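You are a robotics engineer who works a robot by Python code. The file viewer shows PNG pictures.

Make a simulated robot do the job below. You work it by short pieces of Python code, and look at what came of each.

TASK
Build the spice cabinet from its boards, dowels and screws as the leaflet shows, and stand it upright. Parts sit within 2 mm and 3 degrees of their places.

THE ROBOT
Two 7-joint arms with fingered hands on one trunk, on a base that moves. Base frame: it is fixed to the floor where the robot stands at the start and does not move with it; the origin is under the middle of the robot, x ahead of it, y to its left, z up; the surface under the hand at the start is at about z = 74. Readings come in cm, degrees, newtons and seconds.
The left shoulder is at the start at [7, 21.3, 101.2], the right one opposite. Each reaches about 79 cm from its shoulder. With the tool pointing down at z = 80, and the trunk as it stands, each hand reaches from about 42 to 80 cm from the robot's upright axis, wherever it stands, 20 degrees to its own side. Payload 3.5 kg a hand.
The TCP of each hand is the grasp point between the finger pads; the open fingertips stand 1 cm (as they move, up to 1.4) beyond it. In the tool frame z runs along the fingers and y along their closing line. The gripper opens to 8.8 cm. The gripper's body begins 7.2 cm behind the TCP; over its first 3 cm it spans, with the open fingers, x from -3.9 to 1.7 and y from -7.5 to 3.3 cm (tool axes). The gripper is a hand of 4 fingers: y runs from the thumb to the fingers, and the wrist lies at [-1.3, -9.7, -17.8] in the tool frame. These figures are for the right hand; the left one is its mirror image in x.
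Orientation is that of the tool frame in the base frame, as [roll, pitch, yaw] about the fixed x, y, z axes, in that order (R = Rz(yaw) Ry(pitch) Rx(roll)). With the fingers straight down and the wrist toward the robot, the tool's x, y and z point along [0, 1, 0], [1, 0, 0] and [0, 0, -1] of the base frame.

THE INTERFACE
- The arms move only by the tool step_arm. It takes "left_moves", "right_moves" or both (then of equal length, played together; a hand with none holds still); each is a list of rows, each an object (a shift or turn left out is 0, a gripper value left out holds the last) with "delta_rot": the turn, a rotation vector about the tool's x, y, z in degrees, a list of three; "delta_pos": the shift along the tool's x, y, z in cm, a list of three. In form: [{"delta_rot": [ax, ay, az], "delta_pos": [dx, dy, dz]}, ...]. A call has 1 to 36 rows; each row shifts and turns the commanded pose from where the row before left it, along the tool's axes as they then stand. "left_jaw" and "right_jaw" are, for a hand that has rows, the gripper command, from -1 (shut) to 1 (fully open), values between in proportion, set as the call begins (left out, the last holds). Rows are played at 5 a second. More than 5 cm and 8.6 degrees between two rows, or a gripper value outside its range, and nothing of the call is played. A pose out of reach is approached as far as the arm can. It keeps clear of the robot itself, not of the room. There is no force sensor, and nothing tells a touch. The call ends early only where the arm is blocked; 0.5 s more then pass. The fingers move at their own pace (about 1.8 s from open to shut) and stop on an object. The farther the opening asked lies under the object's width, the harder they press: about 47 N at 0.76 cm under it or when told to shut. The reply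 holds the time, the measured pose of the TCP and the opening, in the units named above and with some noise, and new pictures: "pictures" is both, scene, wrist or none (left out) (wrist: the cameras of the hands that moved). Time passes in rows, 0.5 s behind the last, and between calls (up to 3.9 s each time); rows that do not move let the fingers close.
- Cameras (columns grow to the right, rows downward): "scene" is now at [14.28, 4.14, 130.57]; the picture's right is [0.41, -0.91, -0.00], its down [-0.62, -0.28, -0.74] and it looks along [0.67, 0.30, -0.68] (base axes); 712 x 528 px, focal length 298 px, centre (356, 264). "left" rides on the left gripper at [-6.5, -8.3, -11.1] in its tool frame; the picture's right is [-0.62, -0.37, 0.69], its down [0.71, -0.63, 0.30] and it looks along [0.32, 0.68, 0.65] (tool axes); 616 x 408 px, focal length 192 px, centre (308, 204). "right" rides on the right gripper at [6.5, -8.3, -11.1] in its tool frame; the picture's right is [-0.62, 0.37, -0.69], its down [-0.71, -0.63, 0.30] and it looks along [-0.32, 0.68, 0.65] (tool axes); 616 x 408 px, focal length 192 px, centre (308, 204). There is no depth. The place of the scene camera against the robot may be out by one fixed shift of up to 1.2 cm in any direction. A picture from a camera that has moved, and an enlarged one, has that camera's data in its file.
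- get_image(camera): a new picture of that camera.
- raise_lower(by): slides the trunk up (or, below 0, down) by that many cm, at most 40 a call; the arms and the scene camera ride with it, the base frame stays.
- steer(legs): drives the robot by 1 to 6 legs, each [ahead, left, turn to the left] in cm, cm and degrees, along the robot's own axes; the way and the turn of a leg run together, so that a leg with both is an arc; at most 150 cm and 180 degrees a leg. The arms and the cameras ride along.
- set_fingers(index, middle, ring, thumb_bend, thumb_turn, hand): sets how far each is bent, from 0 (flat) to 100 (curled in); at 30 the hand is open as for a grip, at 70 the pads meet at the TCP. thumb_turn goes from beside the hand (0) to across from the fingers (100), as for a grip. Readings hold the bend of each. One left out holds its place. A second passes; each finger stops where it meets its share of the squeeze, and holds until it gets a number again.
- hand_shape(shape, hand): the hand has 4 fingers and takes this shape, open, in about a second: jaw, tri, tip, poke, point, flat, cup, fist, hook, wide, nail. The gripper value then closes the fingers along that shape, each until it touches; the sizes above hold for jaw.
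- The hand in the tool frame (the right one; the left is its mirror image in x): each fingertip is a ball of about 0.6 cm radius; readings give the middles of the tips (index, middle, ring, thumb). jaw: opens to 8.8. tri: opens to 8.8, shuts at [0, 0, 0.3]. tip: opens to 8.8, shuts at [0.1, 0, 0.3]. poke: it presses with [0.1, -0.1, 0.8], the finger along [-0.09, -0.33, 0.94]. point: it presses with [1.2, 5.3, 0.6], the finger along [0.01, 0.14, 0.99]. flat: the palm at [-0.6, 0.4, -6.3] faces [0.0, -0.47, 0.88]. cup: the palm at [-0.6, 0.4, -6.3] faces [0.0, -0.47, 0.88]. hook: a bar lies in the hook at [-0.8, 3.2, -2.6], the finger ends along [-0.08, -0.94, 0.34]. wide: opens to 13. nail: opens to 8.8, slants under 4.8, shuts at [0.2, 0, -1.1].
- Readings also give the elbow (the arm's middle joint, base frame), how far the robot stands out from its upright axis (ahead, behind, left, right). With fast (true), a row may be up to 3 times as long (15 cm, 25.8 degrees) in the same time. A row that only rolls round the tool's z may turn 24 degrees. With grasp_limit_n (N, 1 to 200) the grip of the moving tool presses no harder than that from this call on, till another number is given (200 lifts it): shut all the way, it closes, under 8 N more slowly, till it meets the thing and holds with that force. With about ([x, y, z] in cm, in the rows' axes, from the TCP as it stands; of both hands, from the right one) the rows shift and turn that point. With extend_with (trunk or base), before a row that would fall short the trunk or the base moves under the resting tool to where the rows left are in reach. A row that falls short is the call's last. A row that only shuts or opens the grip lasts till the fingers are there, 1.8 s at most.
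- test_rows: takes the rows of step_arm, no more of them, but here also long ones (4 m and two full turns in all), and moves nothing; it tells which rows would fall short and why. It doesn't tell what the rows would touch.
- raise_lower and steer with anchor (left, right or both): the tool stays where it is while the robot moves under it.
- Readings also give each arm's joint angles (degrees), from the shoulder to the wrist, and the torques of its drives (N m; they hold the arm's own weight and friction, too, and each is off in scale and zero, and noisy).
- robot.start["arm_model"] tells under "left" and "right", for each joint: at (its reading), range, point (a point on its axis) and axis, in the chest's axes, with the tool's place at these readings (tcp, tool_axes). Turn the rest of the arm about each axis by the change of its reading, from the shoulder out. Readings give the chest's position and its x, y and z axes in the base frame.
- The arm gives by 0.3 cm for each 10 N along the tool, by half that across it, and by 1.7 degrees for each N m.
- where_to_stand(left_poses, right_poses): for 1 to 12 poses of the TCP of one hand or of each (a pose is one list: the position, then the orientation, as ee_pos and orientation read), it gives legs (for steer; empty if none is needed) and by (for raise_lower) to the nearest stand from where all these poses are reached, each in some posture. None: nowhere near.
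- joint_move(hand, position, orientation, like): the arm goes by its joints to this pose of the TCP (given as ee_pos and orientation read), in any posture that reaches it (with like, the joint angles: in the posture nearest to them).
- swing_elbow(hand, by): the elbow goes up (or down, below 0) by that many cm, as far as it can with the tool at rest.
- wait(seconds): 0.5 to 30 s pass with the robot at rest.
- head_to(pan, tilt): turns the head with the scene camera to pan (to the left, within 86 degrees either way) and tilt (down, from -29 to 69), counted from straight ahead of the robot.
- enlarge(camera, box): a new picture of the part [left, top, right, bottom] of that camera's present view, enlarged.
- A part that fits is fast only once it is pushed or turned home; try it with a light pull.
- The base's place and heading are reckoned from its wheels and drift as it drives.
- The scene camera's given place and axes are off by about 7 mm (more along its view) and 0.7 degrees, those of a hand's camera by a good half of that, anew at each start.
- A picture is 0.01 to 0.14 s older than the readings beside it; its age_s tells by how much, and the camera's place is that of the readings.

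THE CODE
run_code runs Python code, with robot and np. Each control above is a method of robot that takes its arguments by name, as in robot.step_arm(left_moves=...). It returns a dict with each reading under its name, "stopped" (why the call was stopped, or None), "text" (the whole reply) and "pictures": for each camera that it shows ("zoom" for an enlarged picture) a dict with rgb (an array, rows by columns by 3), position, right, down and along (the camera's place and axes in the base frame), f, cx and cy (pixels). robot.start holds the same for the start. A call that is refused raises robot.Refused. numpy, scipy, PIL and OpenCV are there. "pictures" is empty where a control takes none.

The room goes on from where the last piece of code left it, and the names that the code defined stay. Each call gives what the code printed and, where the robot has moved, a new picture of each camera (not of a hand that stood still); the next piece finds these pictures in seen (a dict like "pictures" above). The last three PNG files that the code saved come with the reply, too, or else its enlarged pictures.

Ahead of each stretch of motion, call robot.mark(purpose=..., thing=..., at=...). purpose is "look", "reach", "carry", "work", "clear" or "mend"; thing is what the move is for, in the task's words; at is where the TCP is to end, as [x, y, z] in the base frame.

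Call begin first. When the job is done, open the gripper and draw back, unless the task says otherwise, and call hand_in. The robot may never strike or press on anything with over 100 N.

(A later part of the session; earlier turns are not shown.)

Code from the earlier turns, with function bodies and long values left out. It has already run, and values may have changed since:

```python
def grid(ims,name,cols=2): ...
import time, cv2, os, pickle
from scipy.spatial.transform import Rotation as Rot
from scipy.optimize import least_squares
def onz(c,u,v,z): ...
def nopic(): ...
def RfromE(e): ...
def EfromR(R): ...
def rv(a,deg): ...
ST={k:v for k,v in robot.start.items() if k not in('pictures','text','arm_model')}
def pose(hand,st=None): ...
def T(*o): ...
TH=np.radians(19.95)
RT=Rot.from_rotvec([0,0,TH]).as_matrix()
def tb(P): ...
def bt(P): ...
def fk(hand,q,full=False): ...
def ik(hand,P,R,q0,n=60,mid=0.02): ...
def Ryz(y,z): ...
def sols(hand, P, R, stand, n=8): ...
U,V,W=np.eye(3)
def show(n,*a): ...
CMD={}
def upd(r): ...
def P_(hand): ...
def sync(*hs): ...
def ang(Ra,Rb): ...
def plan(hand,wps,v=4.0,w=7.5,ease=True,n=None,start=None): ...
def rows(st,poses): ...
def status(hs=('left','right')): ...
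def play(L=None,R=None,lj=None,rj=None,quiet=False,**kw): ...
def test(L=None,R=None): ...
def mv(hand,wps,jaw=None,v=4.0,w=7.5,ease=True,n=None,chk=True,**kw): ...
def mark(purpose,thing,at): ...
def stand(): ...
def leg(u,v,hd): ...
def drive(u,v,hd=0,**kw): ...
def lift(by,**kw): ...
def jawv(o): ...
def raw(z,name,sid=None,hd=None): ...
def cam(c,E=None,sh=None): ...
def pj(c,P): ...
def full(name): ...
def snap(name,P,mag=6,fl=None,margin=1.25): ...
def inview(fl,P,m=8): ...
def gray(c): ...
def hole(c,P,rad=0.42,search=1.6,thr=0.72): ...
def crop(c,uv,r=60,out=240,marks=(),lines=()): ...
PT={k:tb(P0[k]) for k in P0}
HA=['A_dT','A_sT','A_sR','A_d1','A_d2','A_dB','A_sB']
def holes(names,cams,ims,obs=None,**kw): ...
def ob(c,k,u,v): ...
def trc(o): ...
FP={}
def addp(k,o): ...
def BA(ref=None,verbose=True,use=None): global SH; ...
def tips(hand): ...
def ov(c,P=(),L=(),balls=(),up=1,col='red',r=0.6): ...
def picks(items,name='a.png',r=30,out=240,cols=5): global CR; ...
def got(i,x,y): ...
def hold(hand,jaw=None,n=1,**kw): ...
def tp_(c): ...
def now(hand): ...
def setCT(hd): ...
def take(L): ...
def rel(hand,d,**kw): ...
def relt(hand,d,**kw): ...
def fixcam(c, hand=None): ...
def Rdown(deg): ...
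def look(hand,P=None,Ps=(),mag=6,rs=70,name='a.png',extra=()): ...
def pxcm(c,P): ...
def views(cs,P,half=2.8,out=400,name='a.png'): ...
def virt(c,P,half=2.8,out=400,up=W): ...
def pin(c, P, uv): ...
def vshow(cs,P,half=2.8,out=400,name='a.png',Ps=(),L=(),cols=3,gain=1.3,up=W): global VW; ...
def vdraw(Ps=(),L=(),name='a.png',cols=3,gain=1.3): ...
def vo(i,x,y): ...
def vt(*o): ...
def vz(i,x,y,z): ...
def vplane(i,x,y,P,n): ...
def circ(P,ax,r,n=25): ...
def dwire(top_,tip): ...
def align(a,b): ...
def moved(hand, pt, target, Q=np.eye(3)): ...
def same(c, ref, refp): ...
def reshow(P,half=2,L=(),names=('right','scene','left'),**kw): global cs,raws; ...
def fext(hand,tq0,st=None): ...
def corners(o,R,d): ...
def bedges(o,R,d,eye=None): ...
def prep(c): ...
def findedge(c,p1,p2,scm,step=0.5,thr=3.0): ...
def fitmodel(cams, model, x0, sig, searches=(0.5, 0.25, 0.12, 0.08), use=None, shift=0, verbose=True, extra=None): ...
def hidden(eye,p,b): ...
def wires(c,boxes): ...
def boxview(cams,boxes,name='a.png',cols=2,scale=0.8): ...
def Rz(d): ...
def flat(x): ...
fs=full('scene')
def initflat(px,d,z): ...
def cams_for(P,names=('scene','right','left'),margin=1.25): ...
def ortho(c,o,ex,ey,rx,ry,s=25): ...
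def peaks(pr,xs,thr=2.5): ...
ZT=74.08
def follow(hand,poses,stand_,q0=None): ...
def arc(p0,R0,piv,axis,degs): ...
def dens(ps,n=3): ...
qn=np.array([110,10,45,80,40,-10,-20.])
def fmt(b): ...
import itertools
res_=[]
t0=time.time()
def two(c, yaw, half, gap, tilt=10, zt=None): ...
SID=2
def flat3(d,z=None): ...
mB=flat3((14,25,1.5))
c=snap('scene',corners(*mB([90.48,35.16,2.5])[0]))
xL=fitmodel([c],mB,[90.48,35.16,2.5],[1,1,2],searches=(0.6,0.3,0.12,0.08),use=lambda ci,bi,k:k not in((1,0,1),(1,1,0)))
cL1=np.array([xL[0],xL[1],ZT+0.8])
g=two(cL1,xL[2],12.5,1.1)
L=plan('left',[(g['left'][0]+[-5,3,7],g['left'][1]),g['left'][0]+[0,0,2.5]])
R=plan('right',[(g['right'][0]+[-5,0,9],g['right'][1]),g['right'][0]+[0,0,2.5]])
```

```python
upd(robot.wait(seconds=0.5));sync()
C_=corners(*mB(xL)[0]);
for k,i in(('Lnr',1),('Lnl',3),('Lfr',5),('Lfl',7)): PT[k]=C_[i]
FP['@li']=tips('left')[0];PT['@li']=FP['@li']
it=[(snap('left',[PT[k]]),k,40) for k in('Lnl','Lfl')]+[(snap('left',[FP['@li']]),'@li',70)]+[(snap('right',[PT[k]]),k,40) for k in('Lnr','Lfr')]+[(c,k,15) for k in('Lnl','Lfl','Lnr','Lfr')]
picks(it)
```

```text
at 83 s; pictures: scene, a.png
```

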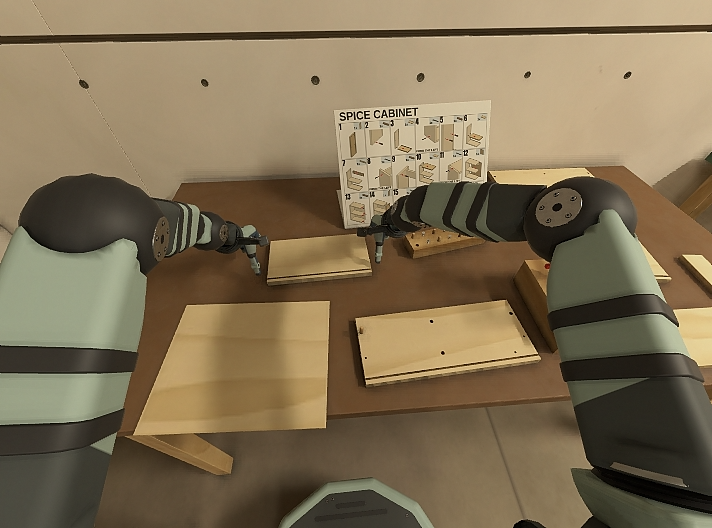

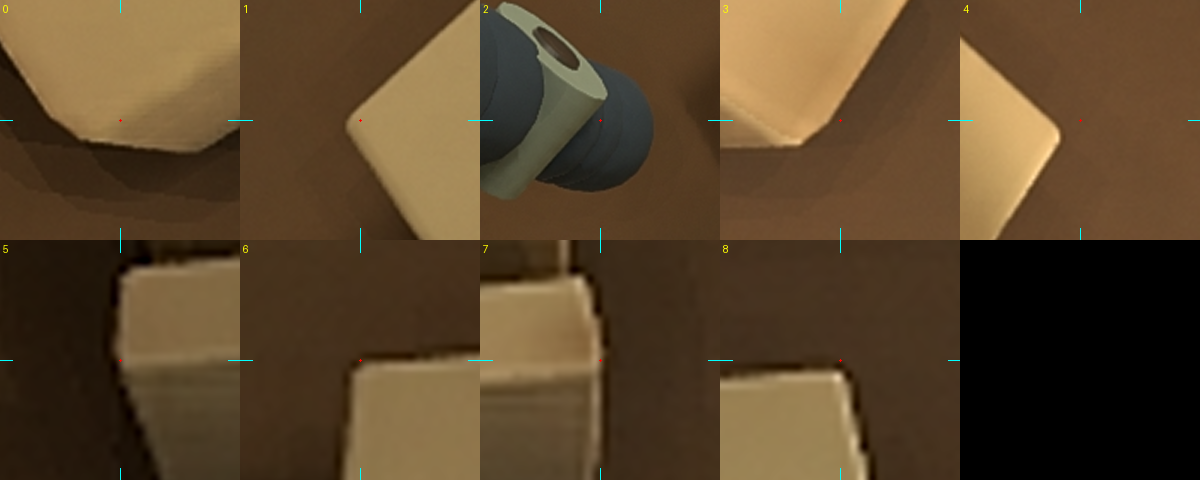

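```python
take([(1,343,124),(2,596,132),(4,1063,137),(6,355,365),(8,843,369)])
_keep=dict(PT);BA(ref=1)
g1=two(cL1,xL[2],12.5,0.3)
play(plan('left',[g['left'],g1['left']],v=1.2),plan('right',[g['right'],g1['right']],v=1.2))
tq={hd:np.array(ST[hd+'_joint torques']) for hd in g}
for gap in(-0.35,-0.7):
    g1=two(cL1,xL[2],12.5,gap);play(plan('left',[g1['left']],v=0.35),plan('right',[g1['right']],v=0.35))
    for hd in g: print(hd,fext(hd,tq[hd]),ST[hd+'_fingertips'][0],ST[hd+'_fingertips'][3])
grid([snap(hd,tips(hd)[[0,3]],margin=1.6)['rgb'] for hd in('left','right')],'a.png')
```

```text
scene [ 0.3   0.05 -0.65] [ 0.19 -0.26 -0.05] sd [0.23 0.38 0.39] [0.14 0.16 0.09]
right [-0.04 -0.04 -0.32] [ 0.06 -0.18  0.19] sd [0.04 0.05 0.1 ] [0.06 0.06 0.1 ]
left [0.04 0.38 0.08] [-0.83 -0.16  0.07] sd [0.06 0.07 0.14] [0.15 0.13 0.09]
SH [-0.62 -0.28  0.51] stands {0: [-0.1, 0.59, 0.16], 2: [0.0, 0.0, 0.0]} rms 0.95 bad [('right', 1, '@m1', np.float64(3.1)), ('right', 1, 'rk_nl.2', np.float64(3.7)), ('left', 1, 'A_dB', np.float64(3.1))]
left at [90.   48.5  74.98] dev [ 0.06 -0.11 -0.05] rot [-0.  -0.  -0.1] open 8.59 q [117, -8, -15, 76, -19, -1, 19]
right at [91.15 21.75 75.13] dev [-0.01 -0.04  0.1 ] rot [ 0.  -0.  -0.3] open 8.71 q [110, 10, 35, 70, 21, -4, -16]
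left at [90.04 48.05 74.9 ] dev [ 0.07  0.09 -0.13] rot [0.1 0.  0. ] open 8.58 q [117, -9, -14, 76, -19, -2, 20]
right at [91.09 22.34 75.18] dev [-0.04 -0.1   0.15] rot [-0.2 -0.2 -0.4] open 8.22 q [110, 9, 35, 69, 22, -4, -15]
left [ 0.23  2.53 -0.79] [0.04, 4.82, 0.23] [0.11, -5.09, 0.13]
right [-0.45 -3.22  0.34] [-0.03, 4.92, 0.21] [-0.2, -5.1, 0.11]
left at [90.11 47.87 74.99] dev [ 0.13  0.25 -0.04] rot [0.2 0.  0.2] open 7.64 q [117, -9, -14, 76, -18, -2, 20]
right at [91.15 22.35 75.11] dev [ 0.03 -0.44  0.08] rot [-0.3 -0.1 -0.4] open 8.77 q [110, 8, 35, 69, 22, -4, -15]
left [-0.12  6.09 -1.78] [0.12, 5.05, 0.15] [0.21, -4.95, 0.07]
right [ 0.   -6.76  0.17] [-0.03, 4.92, 0.21] [-0.2, -5.1, 0.11]
at 87 s; pictures: scene, right, left, a.png
```

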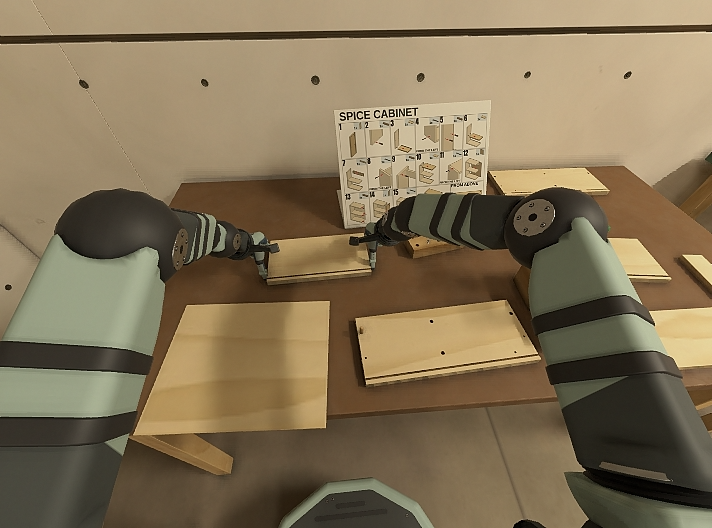

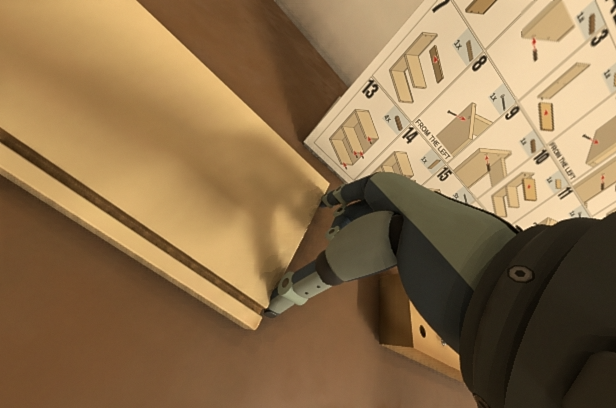

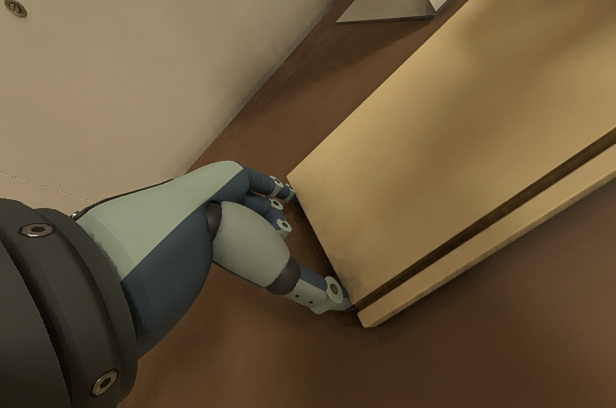

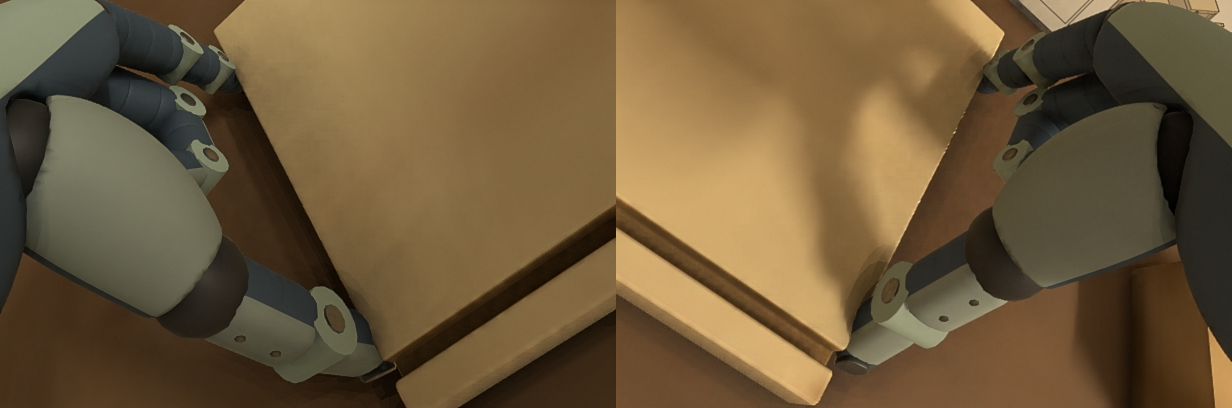

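```python
def two(c,yaw,half,gap,tilt=10,toe=1.5):
    out={}
    for hd,s in(('left',1),('right',-1)):
        R=Rz(yaw-s*toe)@rv(U,-s*tilt)@Rdown(0);out[hd]=(np.array(c,float)+Rz(yaw)@[0,s*(half+0.6+gap),0]-R@[0,0,0.15],R)
    return out
def both(gs,v=3,w=6,ease=True,n=None,chk=True,**kw):
    L=plan('left',[x['left'] for x in gs],v,w,ease,n);R=plan('right',[x['right'] for x in gs],v,w,ease,n);N=max(len(L),len(R))
    if len(L)!=len(R): L=plan('left',[x['left'] for x in gs],v,w,ease,N);R=plan('right',[x['right'] for x in gs],v,w,ease,N)
    if chk and N>4 and not test(L,R): raise RuntimeError('reach')
    return play(L,R,**kw)
both([two(cL1,xL[2],12.5,-1.2)],v=0.3)
for hd in g: print(hd,fext(hd,tq[hd]),ST[hd+'_fingertips'][0],ST[hd+'_fingertips'][3])
mark('carry','bottom board',[60,50,75.5])
both([two(cL1+[0,0,2],xL[2],12.5,-1.2)],v=0.7)
for hd in g: print(hd,fext(hd,tq[hd]),ST[hd+'_fingertips'][0],ST[hd+'_fingertips'][3])
c=snap('scene',corners(*mB(xL)[0]));boxview([c],flat3((14,25,1.5),ZT+2)(xL))
```

```text
left at [90.04 47.82 74.95] dev [ 0.03  0.7  -0.08] rot [0.3 0.  0.7] open 7.22 q [117, -9, -14, 76, -19, -2, 19]
right at [91.24 22.57 75.13] dev [ 0.14 -0.72  0.1 ] rot [-0.5 -0.1 -1.4] open 7.53 q [110, 8, 35, 68, 22, -4, -16]
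left [ 0.34 12.83 -1.36] [0.24, 4.86, 0.23] [0.18, -4.71, -0.01]
right [  0.67 -13.     0.23] [-0.19, 5.01, 0.09] [-0.34, -4.78, -0.01]
test: every row is in reach
left at [90.04 47.99 76.68] dev [ 0.03  0.87 -0.35] rot [0.4 0.3 1.5] open 7.68 q [120, -9, -14, 77, -19, -4, 20]
right at [91.27 22.4  77.01] dev [ 0.18 -0.89 -0.02] rot [-0.5  0.1 -1.7] open 7.36 q [112, 8, 35, 70, 23, -6, -15]
left [ 0.1  15.22 -3.02] [-0.01, 4.88, 0.19] [-0.02, -4.62, -0.03]
right [  1.14 -14.79  -1.61] [-0.01, 4.84, 0.09] [-0.34, -4.72, -0.05]
at 91 s; pictures: scene, right, left, a.png
```

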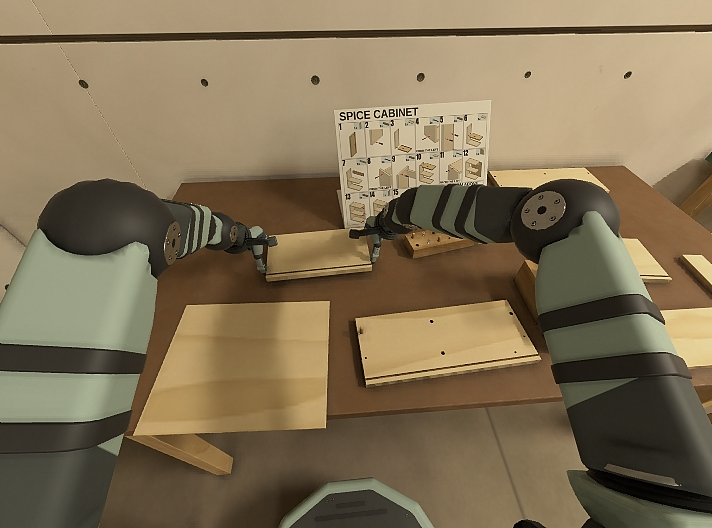

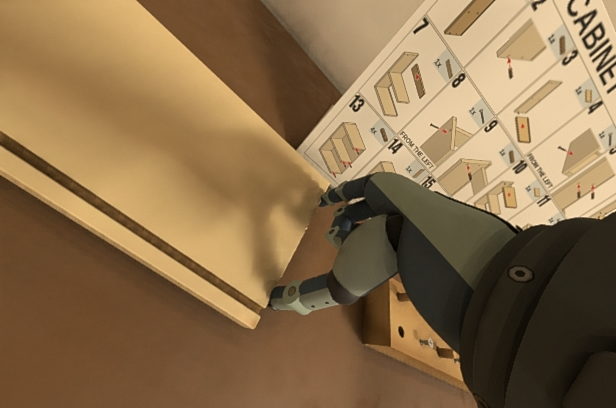

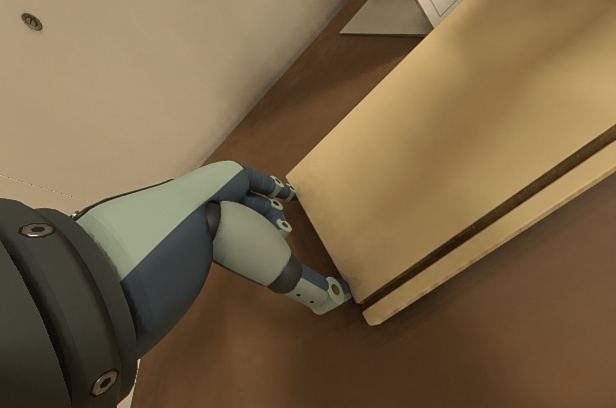

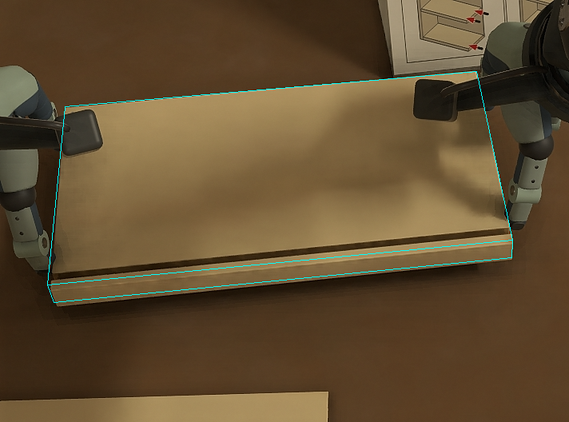

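```python
def ride(s0,s1):
    Q=Rz(s1[2]-s0[2])
    for hd in CMD:
        p,R=CMD[hd];CMD[hd]=(np.array([s1[0],s1[1],s1[3]])+Q@(p-np.array([s0[0],s0[1],s0[3]])),Q@R)
def drive(u,v,hd=0,**kw):
    global SID
    s0=stand();r=upd(robot.steer(legs=[leg(u,v,hd)],**kw));SID+=1
    if not kw.get('anchor'): ride(s0,stand()[:3]+(s0[3],))
    print('stand',np.round(stand(),2),r['stopped']);return r
def lift(by,**kw):
    s0=stand();r=upd(robot.raise_lower(by=by,**kw))
    if not kw.get('anchor'): ride(s0,s0[:3]+(stand()[3],))
    print('stand',np.round(stand(),2),r['stopped']);return r
drive(17,7,48);status()
for hd in g: print(hd,fext(hd,tq[hd]))
nopic()
```

```text
stand [ 16.29   7.4   46.95 101.22] None
left at [49.47 67.38 76.82] dev [-0.03  0.96 -0.21] rot [-0.1  0.3  2.3] open 8.81 q [120, -9, -14, 77, -19, -4, 20]
right at [68.91 50.64 77.06] dev [ 1.33 -0.24  0.03] rot [-0.3 -0.4 -2.1] open 7.63 q [113, 8, 35, 70, 24, -6, -15]
left [-10.37  11.58  -3.27]
right [11.19 -8.59 -1.71]
at 96 s; pictures: scene, right, left, n.png
```

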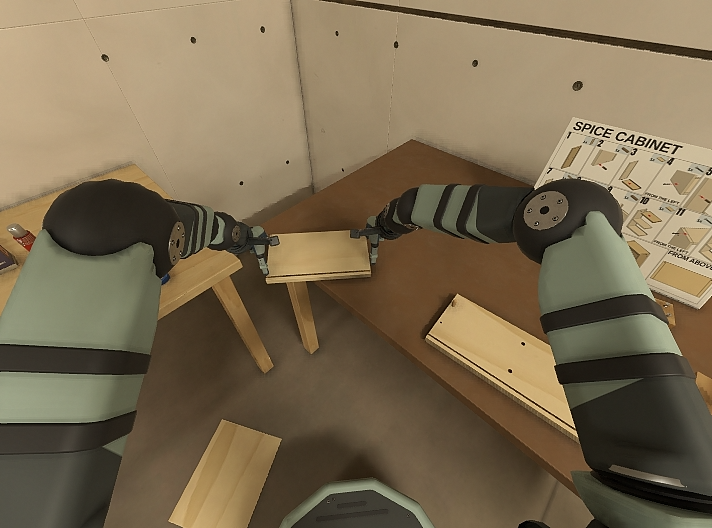

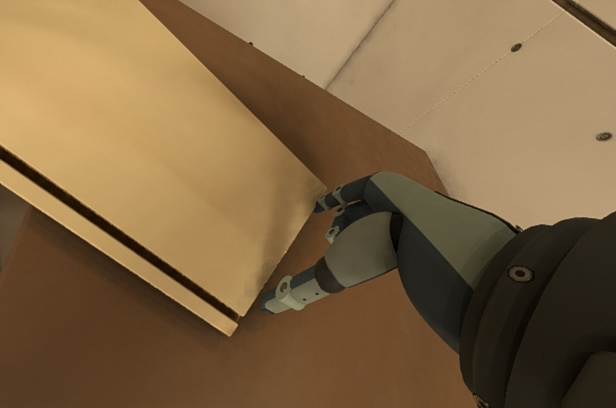

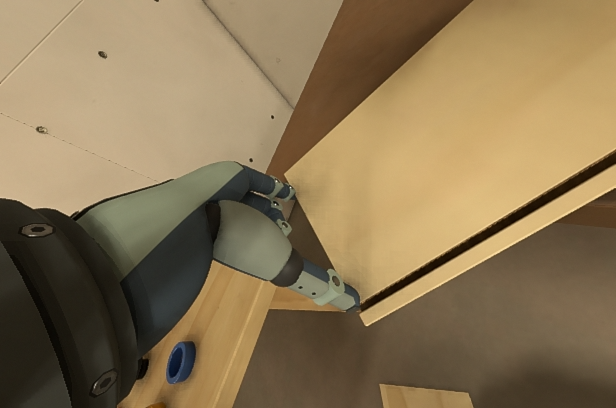

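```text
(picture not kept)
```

```python
upd(robot.wait(seconds=0.5));status();print(ST['left_fingertips'],ST['right_fingertips'],ST['chest axes'])
fs=full('scene')
for p in((222,420),(281,438),(170,520),(247,528)): print(onz(cam(fs),*p,0.3))
print('edge',onz(cam(fs),400,342,ZT),onz(cam(fs),560,470,ZT),'A',onz(cam(fs),457,294,ZT+1.5))
def box6(d):
    d=np.array(d,float)
    def m(x):
        R=Rot.from_rotvec(np.radians(x[3:6])).as_matrix()@m.R0;return [(np.array(x[:3])-R@d/2,R,d)]
    m.R0=np.eye(3);return m
m6=box6((14,25,1.5));m6.R0=Rz(49.5);x0=np.r_[(P_('left')[0]+P_('right')[0])/2-[0,0,0.3],0,0,0]
cs_=cams_for(corners(*m6(x0)[0]),margin=1.4)
x6=fitmodel(cs_,m6,x0,[1,1,1,3,3,3],searches=(0.7,0.4,0.2,0.1),use=lambda ci,bi,k:k not in((1,0,1),(1,1,0)),shift=0.1)
boxview(cs_,m6(x6),cols=3,scale=0.75);print(corners(*m6(x6)[0]))
```

```text
left at [49.5  67.36 76.8 ] dev [-0.01  0.94 -0.23] rot [-0.1  0.3  2.3] open 8.77 q [120, -9, -14, 77, -19, -4, 20]
right at [68.89 50.63 77.01] dev [ 1.3  -0.24 -0.02] rot [-0.3 -0.4 -2.2] open 7.43 q [113, 8, 35, 70, 24, -5, -15]
[[0.02, 4.99, 0.07], [0.81, -0.27, -3.99], [2.17, -0.59, -4.67], [0.01, -5.0, 0.16]] [[0.07, 3.89, 0.48], [-0.77, -0.36, -3.89], [-2.09, -0.67, -4.69], [0.07, -4.95, 0.12]] [[0.3904, 0.9206, -0.0047], [-0.9206, 0.3904, 0.0], [0.0018, 0.0044, 1.0]]
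[15.28 78.82  0.3 ]
[27.18 56.29  0.3 ]
[-12.65  64.42   0.3 ]
[ 3.42 43.81  0.3 ]
edge [54.47 29.53 74.08] [53.71 -2.17 74.08] A [71.99 26.72 75.58]
fit [59.35 58.6  76.3   0.01  3.29 -0.49] n 157 inl 125 sd [0.13 0.1  0.22 0.25 0.25 0.25] shift [-0.13 -0.31  0.02 -0.83 -0.58  0.02]
[[64.14 45.12 75.27]
 [64.23 45.12 76.76]
 [45.3  61.51 76.36]
 [45.39 61.51 77.86]
 [73.31 55.68 74.74]
 [73.39 55.68 76.24]
 [54.47 72.08 75.84]
 [54.55 72.08 77.33]]
at 100 s; pictures: scene, a.png
```

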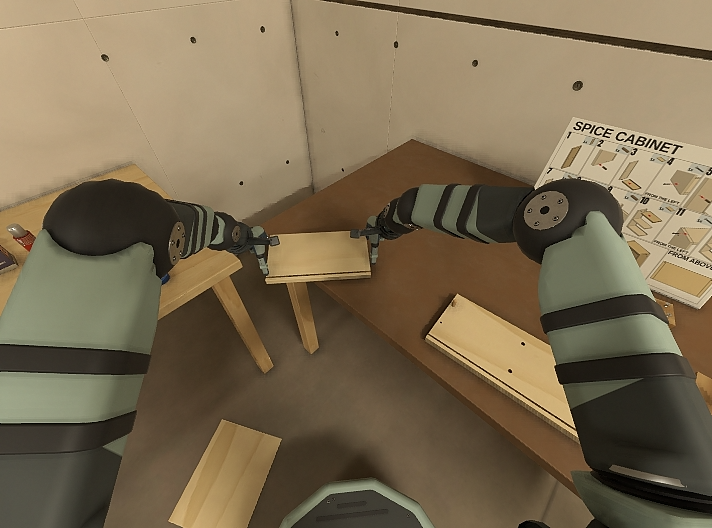

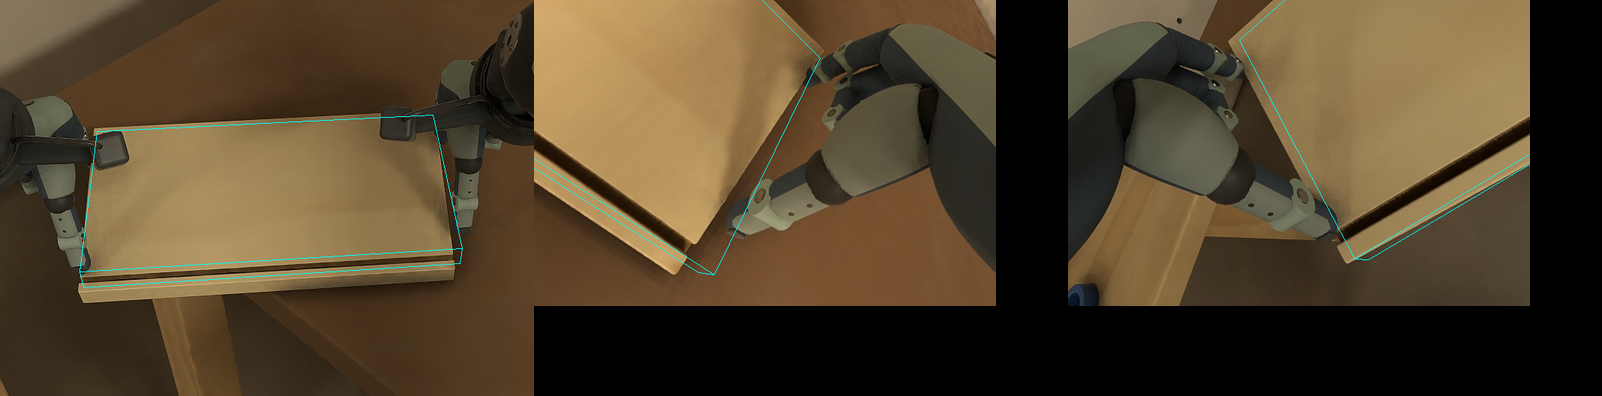

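```python
def fitpts(model,x0,obs,sig=None):
    def res(x):
        C=corners(*model(x)[0]);r=[(pj(c,C[i])[0]-[u,v])/pxcm(c,C[i])/0.1 for c,i,u,v in obs]
        return np.r_[np.concatenate(r),(x-x0)/sig if sig is not None else []]
    s=least_squares(res,x0,loss='soft_l1');print('pts',s.x,np.abs(s.fun).max().round(1));return s.x
k=1/0.75
x6=fitpts(m6,x0,[(cs_[0],3,80*k,288*k),(cs_[0],1,454*k,264*k),(cs_[0],5,437*k,114*k),(cs_[0],7,95*k,129*k),(cs_[1],1,148*k,266*k),(cs_[1],5,290*k,51*k),(cs_[2],3,275*k,257*k),(cs_[2],7,160*k,40*k)])
o,R,d=m6(x6)[0];print(corners(o,R,d))
for hd in('left','right'): print(hd,(tips(hd)[[0,3]]-o)@R)
nopic()
```

```text
pts [59.14 59.   75.69  5.63 -3.49 -1.83] 4.9
[[63.74 45.53 73.91]
 [63.65 45.38 75.4 ]
 [45.25 62.34 74.39]
 [45.15 62.2  75.88]
 [73.12 55.8  75.5 ]
 [73.03 55.66 76.99]
 [54.62 72.61 75.98]
 [54.53 72.47 77.47]]
left [[11.75 25.49  0.97]
 [ 1.83 25.05  2.08]]
right [[11.35 -0.11  1.36]
 [ 2.61 -0.31  2.72]]
at 100 s; pictures: n.png
```

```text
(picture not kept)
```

```python
mark('mend','bottom board',[59,59,75])
def shifted(dz,out):
    a=CMD['left'][0]-CMD['right'][0];a[2]=0;a/=np.linalg.norm(a)
    return {'left':(CMD['left'][0]+[0,0,dz]+a*out,CMD['left'][1]),'right':(CMD['right'][0]+[0,0,dz]-a*out,CMD['right'][1])}
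both([shifted(-1.2,0.45),shifted(-1.3,2.1)],v=0.45,chk=False)
x0=[59.1,59,47.7];c=snap('scene',corners(*mB(x0)[0]))
xL=fitmodel([c],mB,x0,[1,1,2],searches=(0.7,0.35,0.12,0.08),use=lambda ci,bi,k:k not in((1,0,1),(1,1,0)))
boxview([c],mB(xL),scale=0.7);o,R,d=mB(xL)[0]
for hd in('left','right'): print(hd,(tips(hd)[[0,3]]-o)@R,ST[hd+'_bend'])
```

```text
left at [48.72 67.89 75.85] dev [0.81 0.09 0.12] rot [ 0.  -0.4 -0. ] open 8.63 q [118, -7, -15, 76, -21, -2, 17]
right at [69.83 49.67 76.02] dev [0.65 0.16 0.29] rot [-0.1  0.2 -0.3] open 7.95 q [111, 10, 34, 69, 20, -6, -17]
fit [58.16 59.11 47.91] n 78 inl 67 sd [0.02 0.02 0.09] shift 
left [[12.35 25.23  1.7 ]
 [ 2.19 25.39  1.59]] [28.0, 93.0, 95.0, 12.0, 97.0]
right [[12.51 -2.15  1.7 ]
 [ 2.86 -2.62  1.85]] [32.0, 93.0, 95.0, 34.0, 98.0]
at 102 s; pictures: scene, right, left, a.png
```

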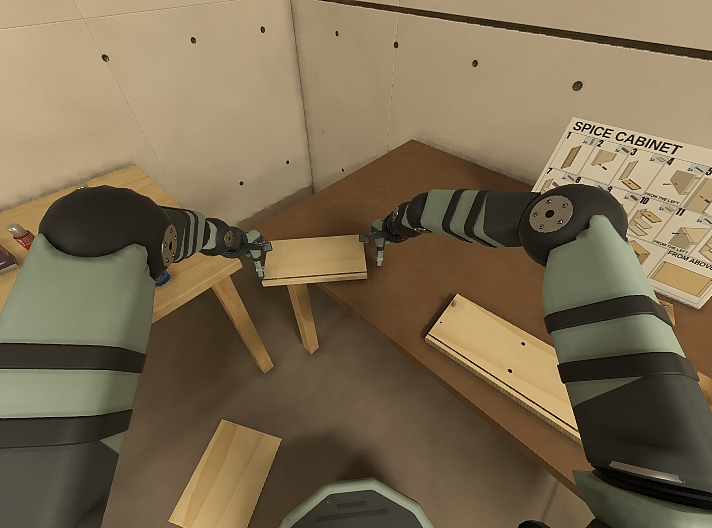

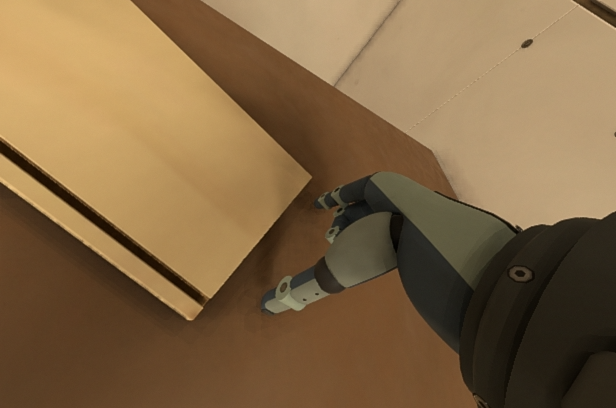

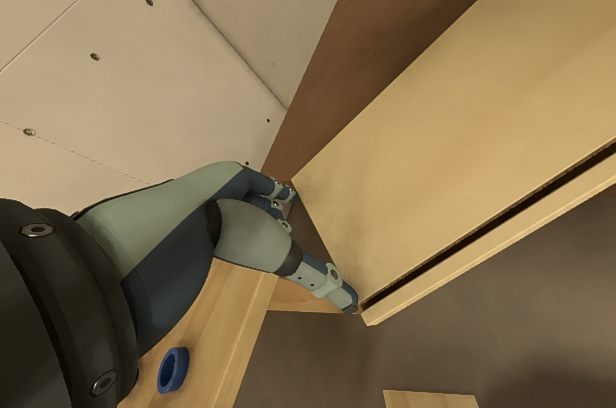

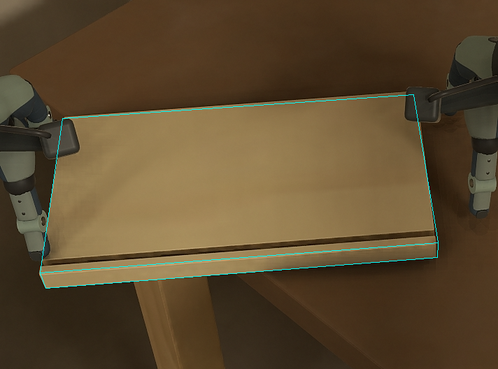

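```python
a=CMD['left'][0]-CMD['right'][0];a[2]=0;a/=np.linalg.norm(a)
mv('left',[CMD['left'][0]+[0,0,0.8],CMD['left'][0]+[0,0,1.3]+a*1.6],v=0.7,jaw=1)
upd(robot.wait(seconds=0.5));sync();print(ST['left_bend'],ST['right_bend'])
c=snap('scene',corners(*mB(xL)[0]))
xL=fitmodel([c],mB,xL,[1,1,2],searches=(0.7,0.35,0.12,0.08),use=lambda ci,bi,k:k not in((1,0,1),(1,1,0)))
fs=full('scene')
def line_fit(c,p1,p2,s=1.2):
    f=findedge(c,np.array(p1,float),np.array(p2,float),s,step=1.0,thr=1.5);return np.array([onz(cam(c),*a[1],ZT) for a in f])
print('bench',[onz(cam(fs),*p,ZT).round(0) for p in((243,262),(160,312),(132,163))])
c2=snap('scene',np.array([[53,45,ZT],[53,0,ZT]]),margin=1.1)
grid([ov(c,L=wires(c,mB(xL))),ov(c2,L=[np.array([[53.1,60,ZT],[53.1,-10,ZT]])],P=[PT[k] for k in HA])],'a.png')
```

```text
left at [47.38 69.11 77.  ] dev [ 0.69  0.27 -0.03] rot [-0.2 -0.2  0.1] open 8.27 q [120, -5, -16, 77, -23, -4, 16]
[30.0, 93.0, 95.0, 33.0, 97.0] [32.0, 93.0, 95.0, 34.0, 98.0]
fit [58.28 58.97 46.79] n 134 inl 116 sd [0.02 0.02 0.11] shift 
bench [array([45., 73., 74.]), array([24., 73., 74.]), array([ 46., 145.,  74.])]
at 108 s; pictures: scene, left, a.png
```

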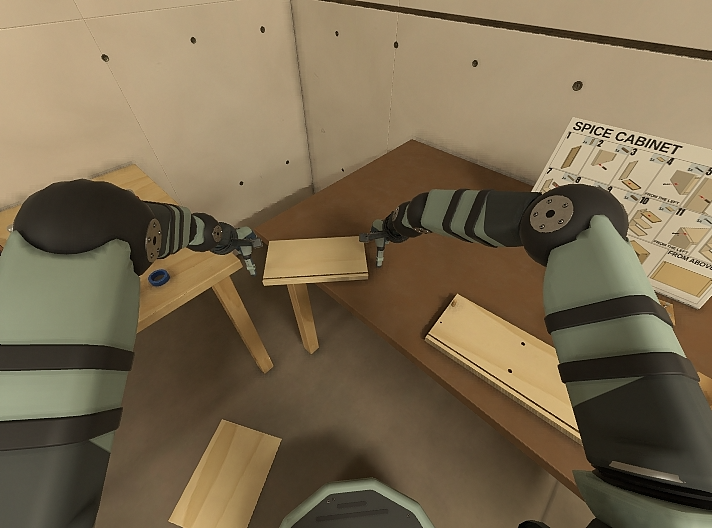

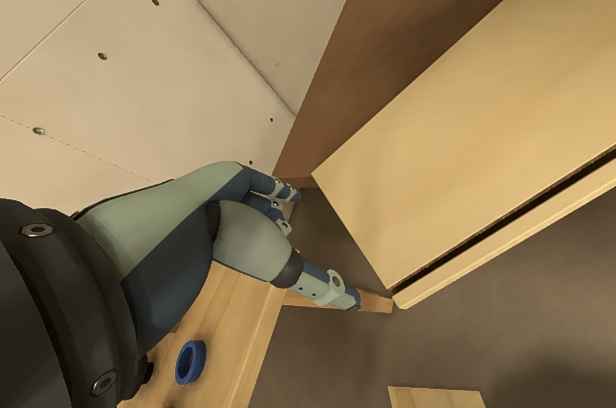

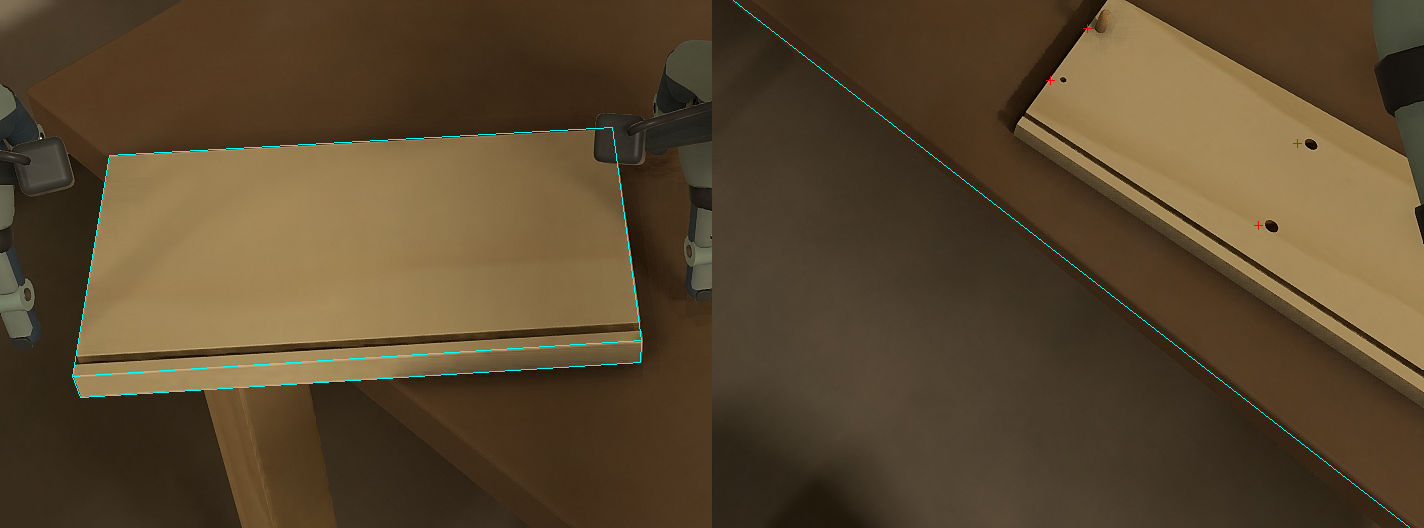

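```python
OFF=np.zeros(3)
def raw(z,name,sid=None,hd=None):
    M=np.array([tb(z['right']),tb(z['down']),tb(z['along'])]).T;U_,_,Vt=np.linalg.svd(M);M=U_@Vt
    return dict(name=name,p=tb(z['position'])+OFF,M=M,f=z['f'],cx=z['cx'],cy=z['cy'],rgb=z['rgb'],sid=SID if sid is None else sid,hd=stand()[2] if hd is None else hd)
def P_(hand):
    p,R=pose(hand);return tb(p)+OFF,RT.T@R
def stand():
    x,y,hd=ST['robot x, y, heading'];p=tb([x,y,0])+OFF;return p[0],p[1],hd-np.degrees(TH),ST['chest position'][2]
def mark(purpose,thing,at): robot.mark(purpose=purpose,thing=thing,at=[round(float(x),1) for x in bt(np.array(at,float)-OFF)])
def rigid2(A,B):
    A=np.array(A)[:,:2];B=np.array(B)[:,:2];a=A-A.mean(0);b=B-B.mean(0);th=np.arctan2((a[:,0]*b[:,1]-a[:,1]*b[:,0]).sum(),(a*b).sum())
    Q=Rz(np.degrees(th));t=np.r_[B.mean(0),0]-Q@np.r_[A.mean(0),0];return Q,t,np.degrees(th),np.abs((np.c_[A,0*A[:,0]]@Q.T+t)[:,:2]-B).max()
def reframe(Q,t):
    global RT,TH,OFF
    RT=RT@Q.T;TH=np.arctan2(RT[1,0],RT[0,0]);OFF=Q@OFF+t
    for hd in CMD: CMD[hd]=(Q@CMD[hd][0]+t,Q@CMD[hd][1])
def rereg(meas,true):
    Q,t,th,e=rigid2(meas,true);print('rereg th %.2f'%th,'shift',(np.array(true)-meas).mean(0),'err %.2f'%e);reframe(Q,t);return Q,t,th
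def seeholes(names,cname='scene',z=None,**kw):
    fl=full(cname);out={}
    for k in names:
        if inview(fl,PT[k]):
            c=snap(cname,PT[k],fl=fl);uv=hole(c,PT[k],0.4 if '_d' in k else 0.23,**kw)
            if uv is not None: out[k]=onz(cam(c),*uv,PT[k][2])
    return out
m=seeholes(['A_sB','A_d1','A_d2']);print(m)
Q,t,th=rereg([m[k] for k in m],[PT[k] for k in m]);xL=np.r_[(Q@np.r_[xL[:2],0]+t)[:2],xL[2]+th];print(xL,stand())
fs=full('scene');fl=full('left')
print('bench corner',trc([(fs,243,262),(fl,284,288)]),'foot',onz(cam(fs),265,372,0),'panel',trc([(fs,222,420),(fl,388,387)]),trc([(fs,281,438),(fl,481,395)]))
nopic()
```

```text
{'A_sB': array([63.12, 25.5 , 75.59]), 'A_d1': array([69.88, 10.77, 75.59]), 'A_d2': array([62.78, 10.4 , 75.59])}
rereg th 0.50 shift [-0.57  0.62  0.  ] err 0.01
[57.33 59.53 47.29] (np.float64(15.794400096418808), np.float64(7.603846775560403), np.float64(47.44791750494047), 101.05)
bench corner (array([42.36, 67.43, 80.31]), array([0.33, 0.33])) foot [37.46 82.68  0.  ] panel (array([14.2 , 78.67,  1.12]), array([0.06, 0.06])) (array([26.12, 55.6 ,  3.8 ]), array([0.16, 0.16]))
at 111 s; pictures: n.png
```

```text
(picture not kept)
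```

```python
q,e=trc([(fs,159,277),(fl,191,362)]);print(q,e)
zb_=q[2]-0.8;print([onz(cam(fs),*p,zb_).round(1) for p in((243,262),(160,312),(132,163))],[onz(cam(fl),*p,zb_).round(1) for p in((270,290),(225,408))])
c0=np.array([xL[0],xL[1],ZT+0.78]);c1=np.array([60.2,51.5,ZT+0.78])
gs=[two(c0+[0,0,1.2],xL[2],12.5,1.0,toe=0.5),two(c0,xL[2],12.5,0.9,toe=0.5),two(c0,xL[2],12.5,-0.5,toe=0.5)]+[two(c0+(c1-c0)*t,xL[2]+(90-xL[2])*s,12.5,-0.5,toe=0.5) for t,s in((0.45,0.15),(0.7,0.4),(0.9,0.7),(1,1))]
test(plan('left',[x['left'] for x in gs]),plan('right',[x['right'] for x in gs]));nopic()
```

```text
[27.57 87.17 71.38] [0.07 0.07]
[array([45.5, 76.7, 70.6]), array([23.1, 77.3, 70.6]), array([ 45.4, 153.9,  70.6])] [array([39.6, 78.5, 70.6]), array([27.3, 79. , 70.6])]
test: right hand would fall short: row 9 (row 9: the arm is stretched; short by 0.5 cm and 2.0 degrees; no clear posture reaches the last pose from here; it does with the base 10.0 cm ahead and 0.0 to the left; it does with the tool turned by [27.0, -13.0, -4.0] degrees about the base axes; with extend_with the robot looks for a place from which the rows are in reach)
at 113 s; pictures: scene, n.png
```

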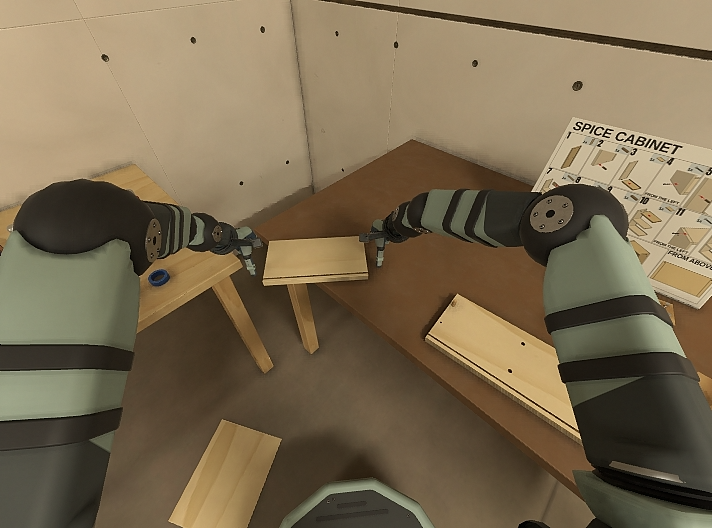

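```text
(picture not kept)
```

```python
mark('work','bottom board',[60,55,75])
r=drive(21.5,13.5,48,anchor='both');upd(robot.wait(seconds=0.5));sync()
c1=np.array([60.2,55.5,ZT+0.78])
gs=[two(c0+[0,0,1.4],xL[2],12.5,1.1,toe=0.5),two(c0,xL[2],12.5,0.9,toe=0.5),two(c0,xL[2],12.5,-0.45,toe=0.5)]
gs2=[two(c0+(c1-c0)*t,xL[2]+(91-xL[2])*s,12.5,-0.45,toe=0.5) for t,s in((0.55,0.1),(0.85,0.35),(1,0.7),(1,1))]
if test(plan('left',[x['left'] for x in gs+gs2]),plan('right',[x['right'] for x in gs+gs2])):
    both(gs,v=0.9,chk=False);both(gs2,v=1.5,w=4,chk=False)
x0=[60.2,55.5,90];c=snap('scene',corners(*mB(x0)[0]));boxview([c],mB(x0),scale=0.7)
```

```text
stand [ 21.93  13.37  47.85 101.08] None
test: every row is in reach
left at [47.99 68.42 75.13] dev [-0.03  0.3   0.12] rot [0.2 0.4 0.3] open 8.28 q [126, -10, -14, 99, -23, 11, 11]
right at [66.78 50.97 75.04] dev [0.13 0.04 0.03] rot [-0.1 -0.3 -0.2] open 8.2 q [120, 13, 35, 98, 27, 13, -4]
left at [47.37 55.36 75.05] dev [-0.15  0.09  0.04] rot [-0.   0.4  0.1] open 8.07 q [132, -16, 31, 115, 46, 5, 71]
right at [73.27 55.89 75.06] dev [0.4  0.17 0.05] rot [-0.1 -0.3 -0.6] open 7.52 q [104, 12, 29, 55, -3, -34, -46]
at 122 s; pictures: scene, right, left, a.png
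```

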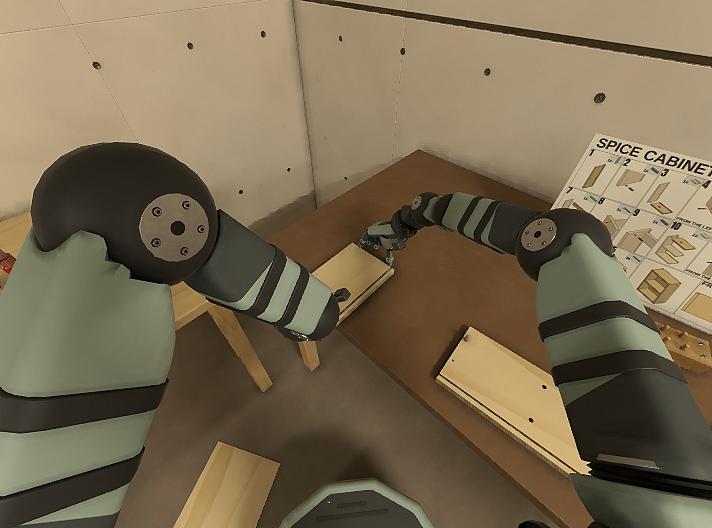

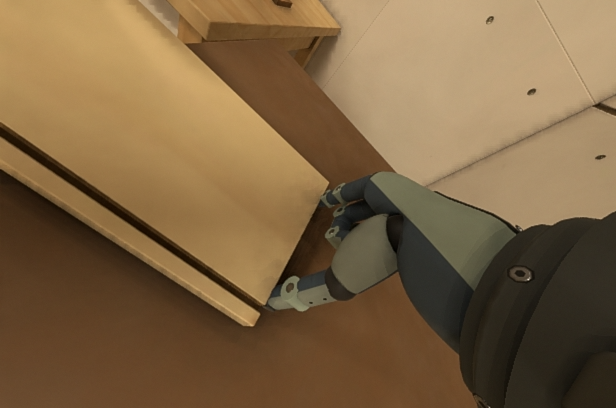

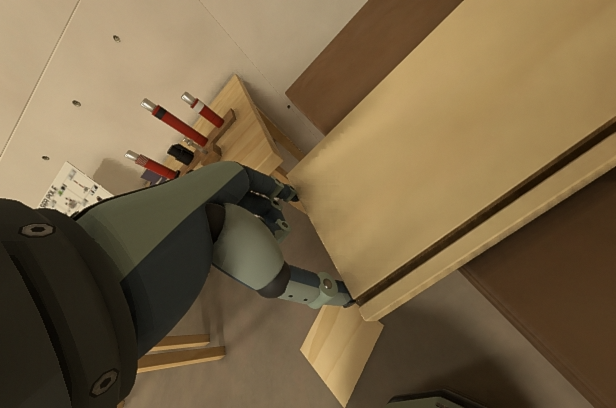

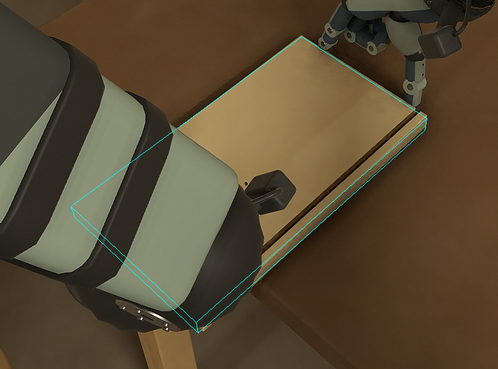

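```python
mark('clear','bottom board',[42,57,78])
g_=two(c1,91,12.5,1.5,toe=0.5)
L=plan('left',[g_['left'],(np.array([42.5,56,78]),g_['left'][1])],v=2.5);R=plan('right',[g_['right'],([72,50,84],Rdown(80)),([66,15,92],Rdown(60))],v=4)
if test(L,R): play(L,R)
upd(robot.hand_shape(shape='jaw',hand='left'))
mark('reach','bottom board',[50.5,58.7,74.8])
RP=Ryz(-W,U)
ps=plan('left',[([41.5,58.5,75.5],RP),[44.5,58.7,74.85]])
print(fmt(follow('left',ps,stand(),np.array(ST['left_joint angles']))))
if test(ps): play(ps,lj=jawv(4.5))
c=snap('scene',corners(*mB(x0)[0]));boxview([c],mB(x0),scale=0.7)
```

```text
test: right hand would fall short: row 13, 14, 15 (row 13: joint 1, 4 at its end (1 is at the shoulder); short by 1.0 cm and 1.0 degrees; the last pose is in reach with the trunk moved by -5.0 cm; with extend_with the robot looks for a place from which the rows are in reach)
17.0 q [92, 65, 53, 122, 4, 13, 79] el [2, 61, 100]
test: every row is in reach
left at [44.59 58.89 74.81] dev [ 0.09  0.19 -0.04] rot [ 0.1  0.1 -0.1] open 4.53 q [110, 53, 27, 122, -11, 14, 85]
at 128 s; pictures: scene, right, left, a.png
```

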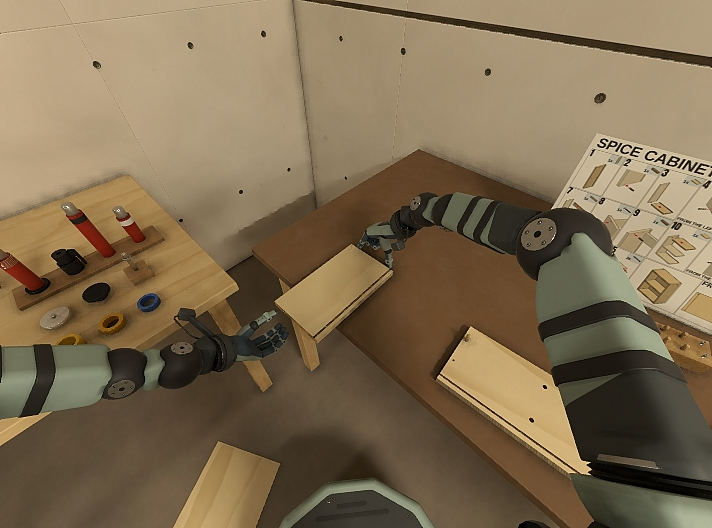

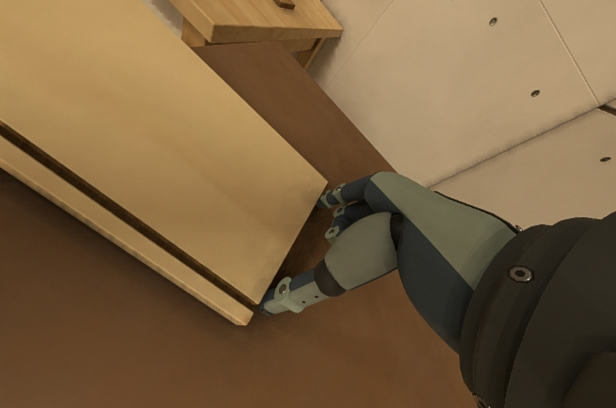

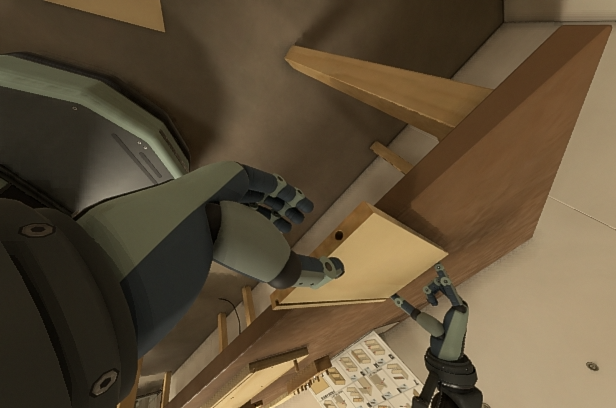

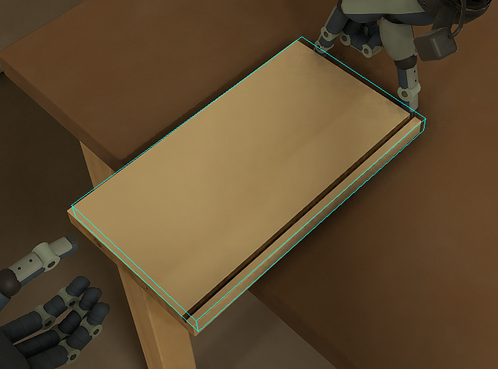

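```python
def go(L=None,R=None,**kw):
    import io,contextlib
    b=io.StringIO()
    with contextlib.redirect_stdout(b): ok=test(L,R)
    if not ok: print(b.getvalue());raise RuntimeError('not in reach; nothing moved')
    return play(L,R,**kw)
mark('clear','bottom board',[74,28,88])
go(R=plan('right',[g_['right'],([74,52,82],Rdown(80)),([76,24,88],Rdown(55))],v=4))
x0=[59.7,55.5,90];cs_=cams_for(corners(*mB(x0)[0]),('scene','left'))
xL=fitmodel(cs_,mB,x0,[1,1,2],searches=(0.6,0.3,0.12,0.08),use=lambda ci,bi,k:k not in((1,0,1),(1,1,0)),shift=0.1)
boxview(cs_,mB(xL),scale=0.7);o,R,d=mB(xL)[0];print(corners(o,R,d)[[3,7]])
```

```text
right at [76.1  24.08 87.94] dev [ 0.1   0.08 -0.06] rot [ 0.  -0.1 -0.1] open 8.21 q [170, 70, 22, 126, 58, 1, -49]
fit [59.34 56.1  90.73] n 275 inl 265 sd [0.04 0.07 0.09] shift [0.64 0.08 0.04 0.32]
[[46.93 48.94 75.58]
 [46.75 62.94 75.58]]
at 131 s; pictures: scene, right, left, a.png
```

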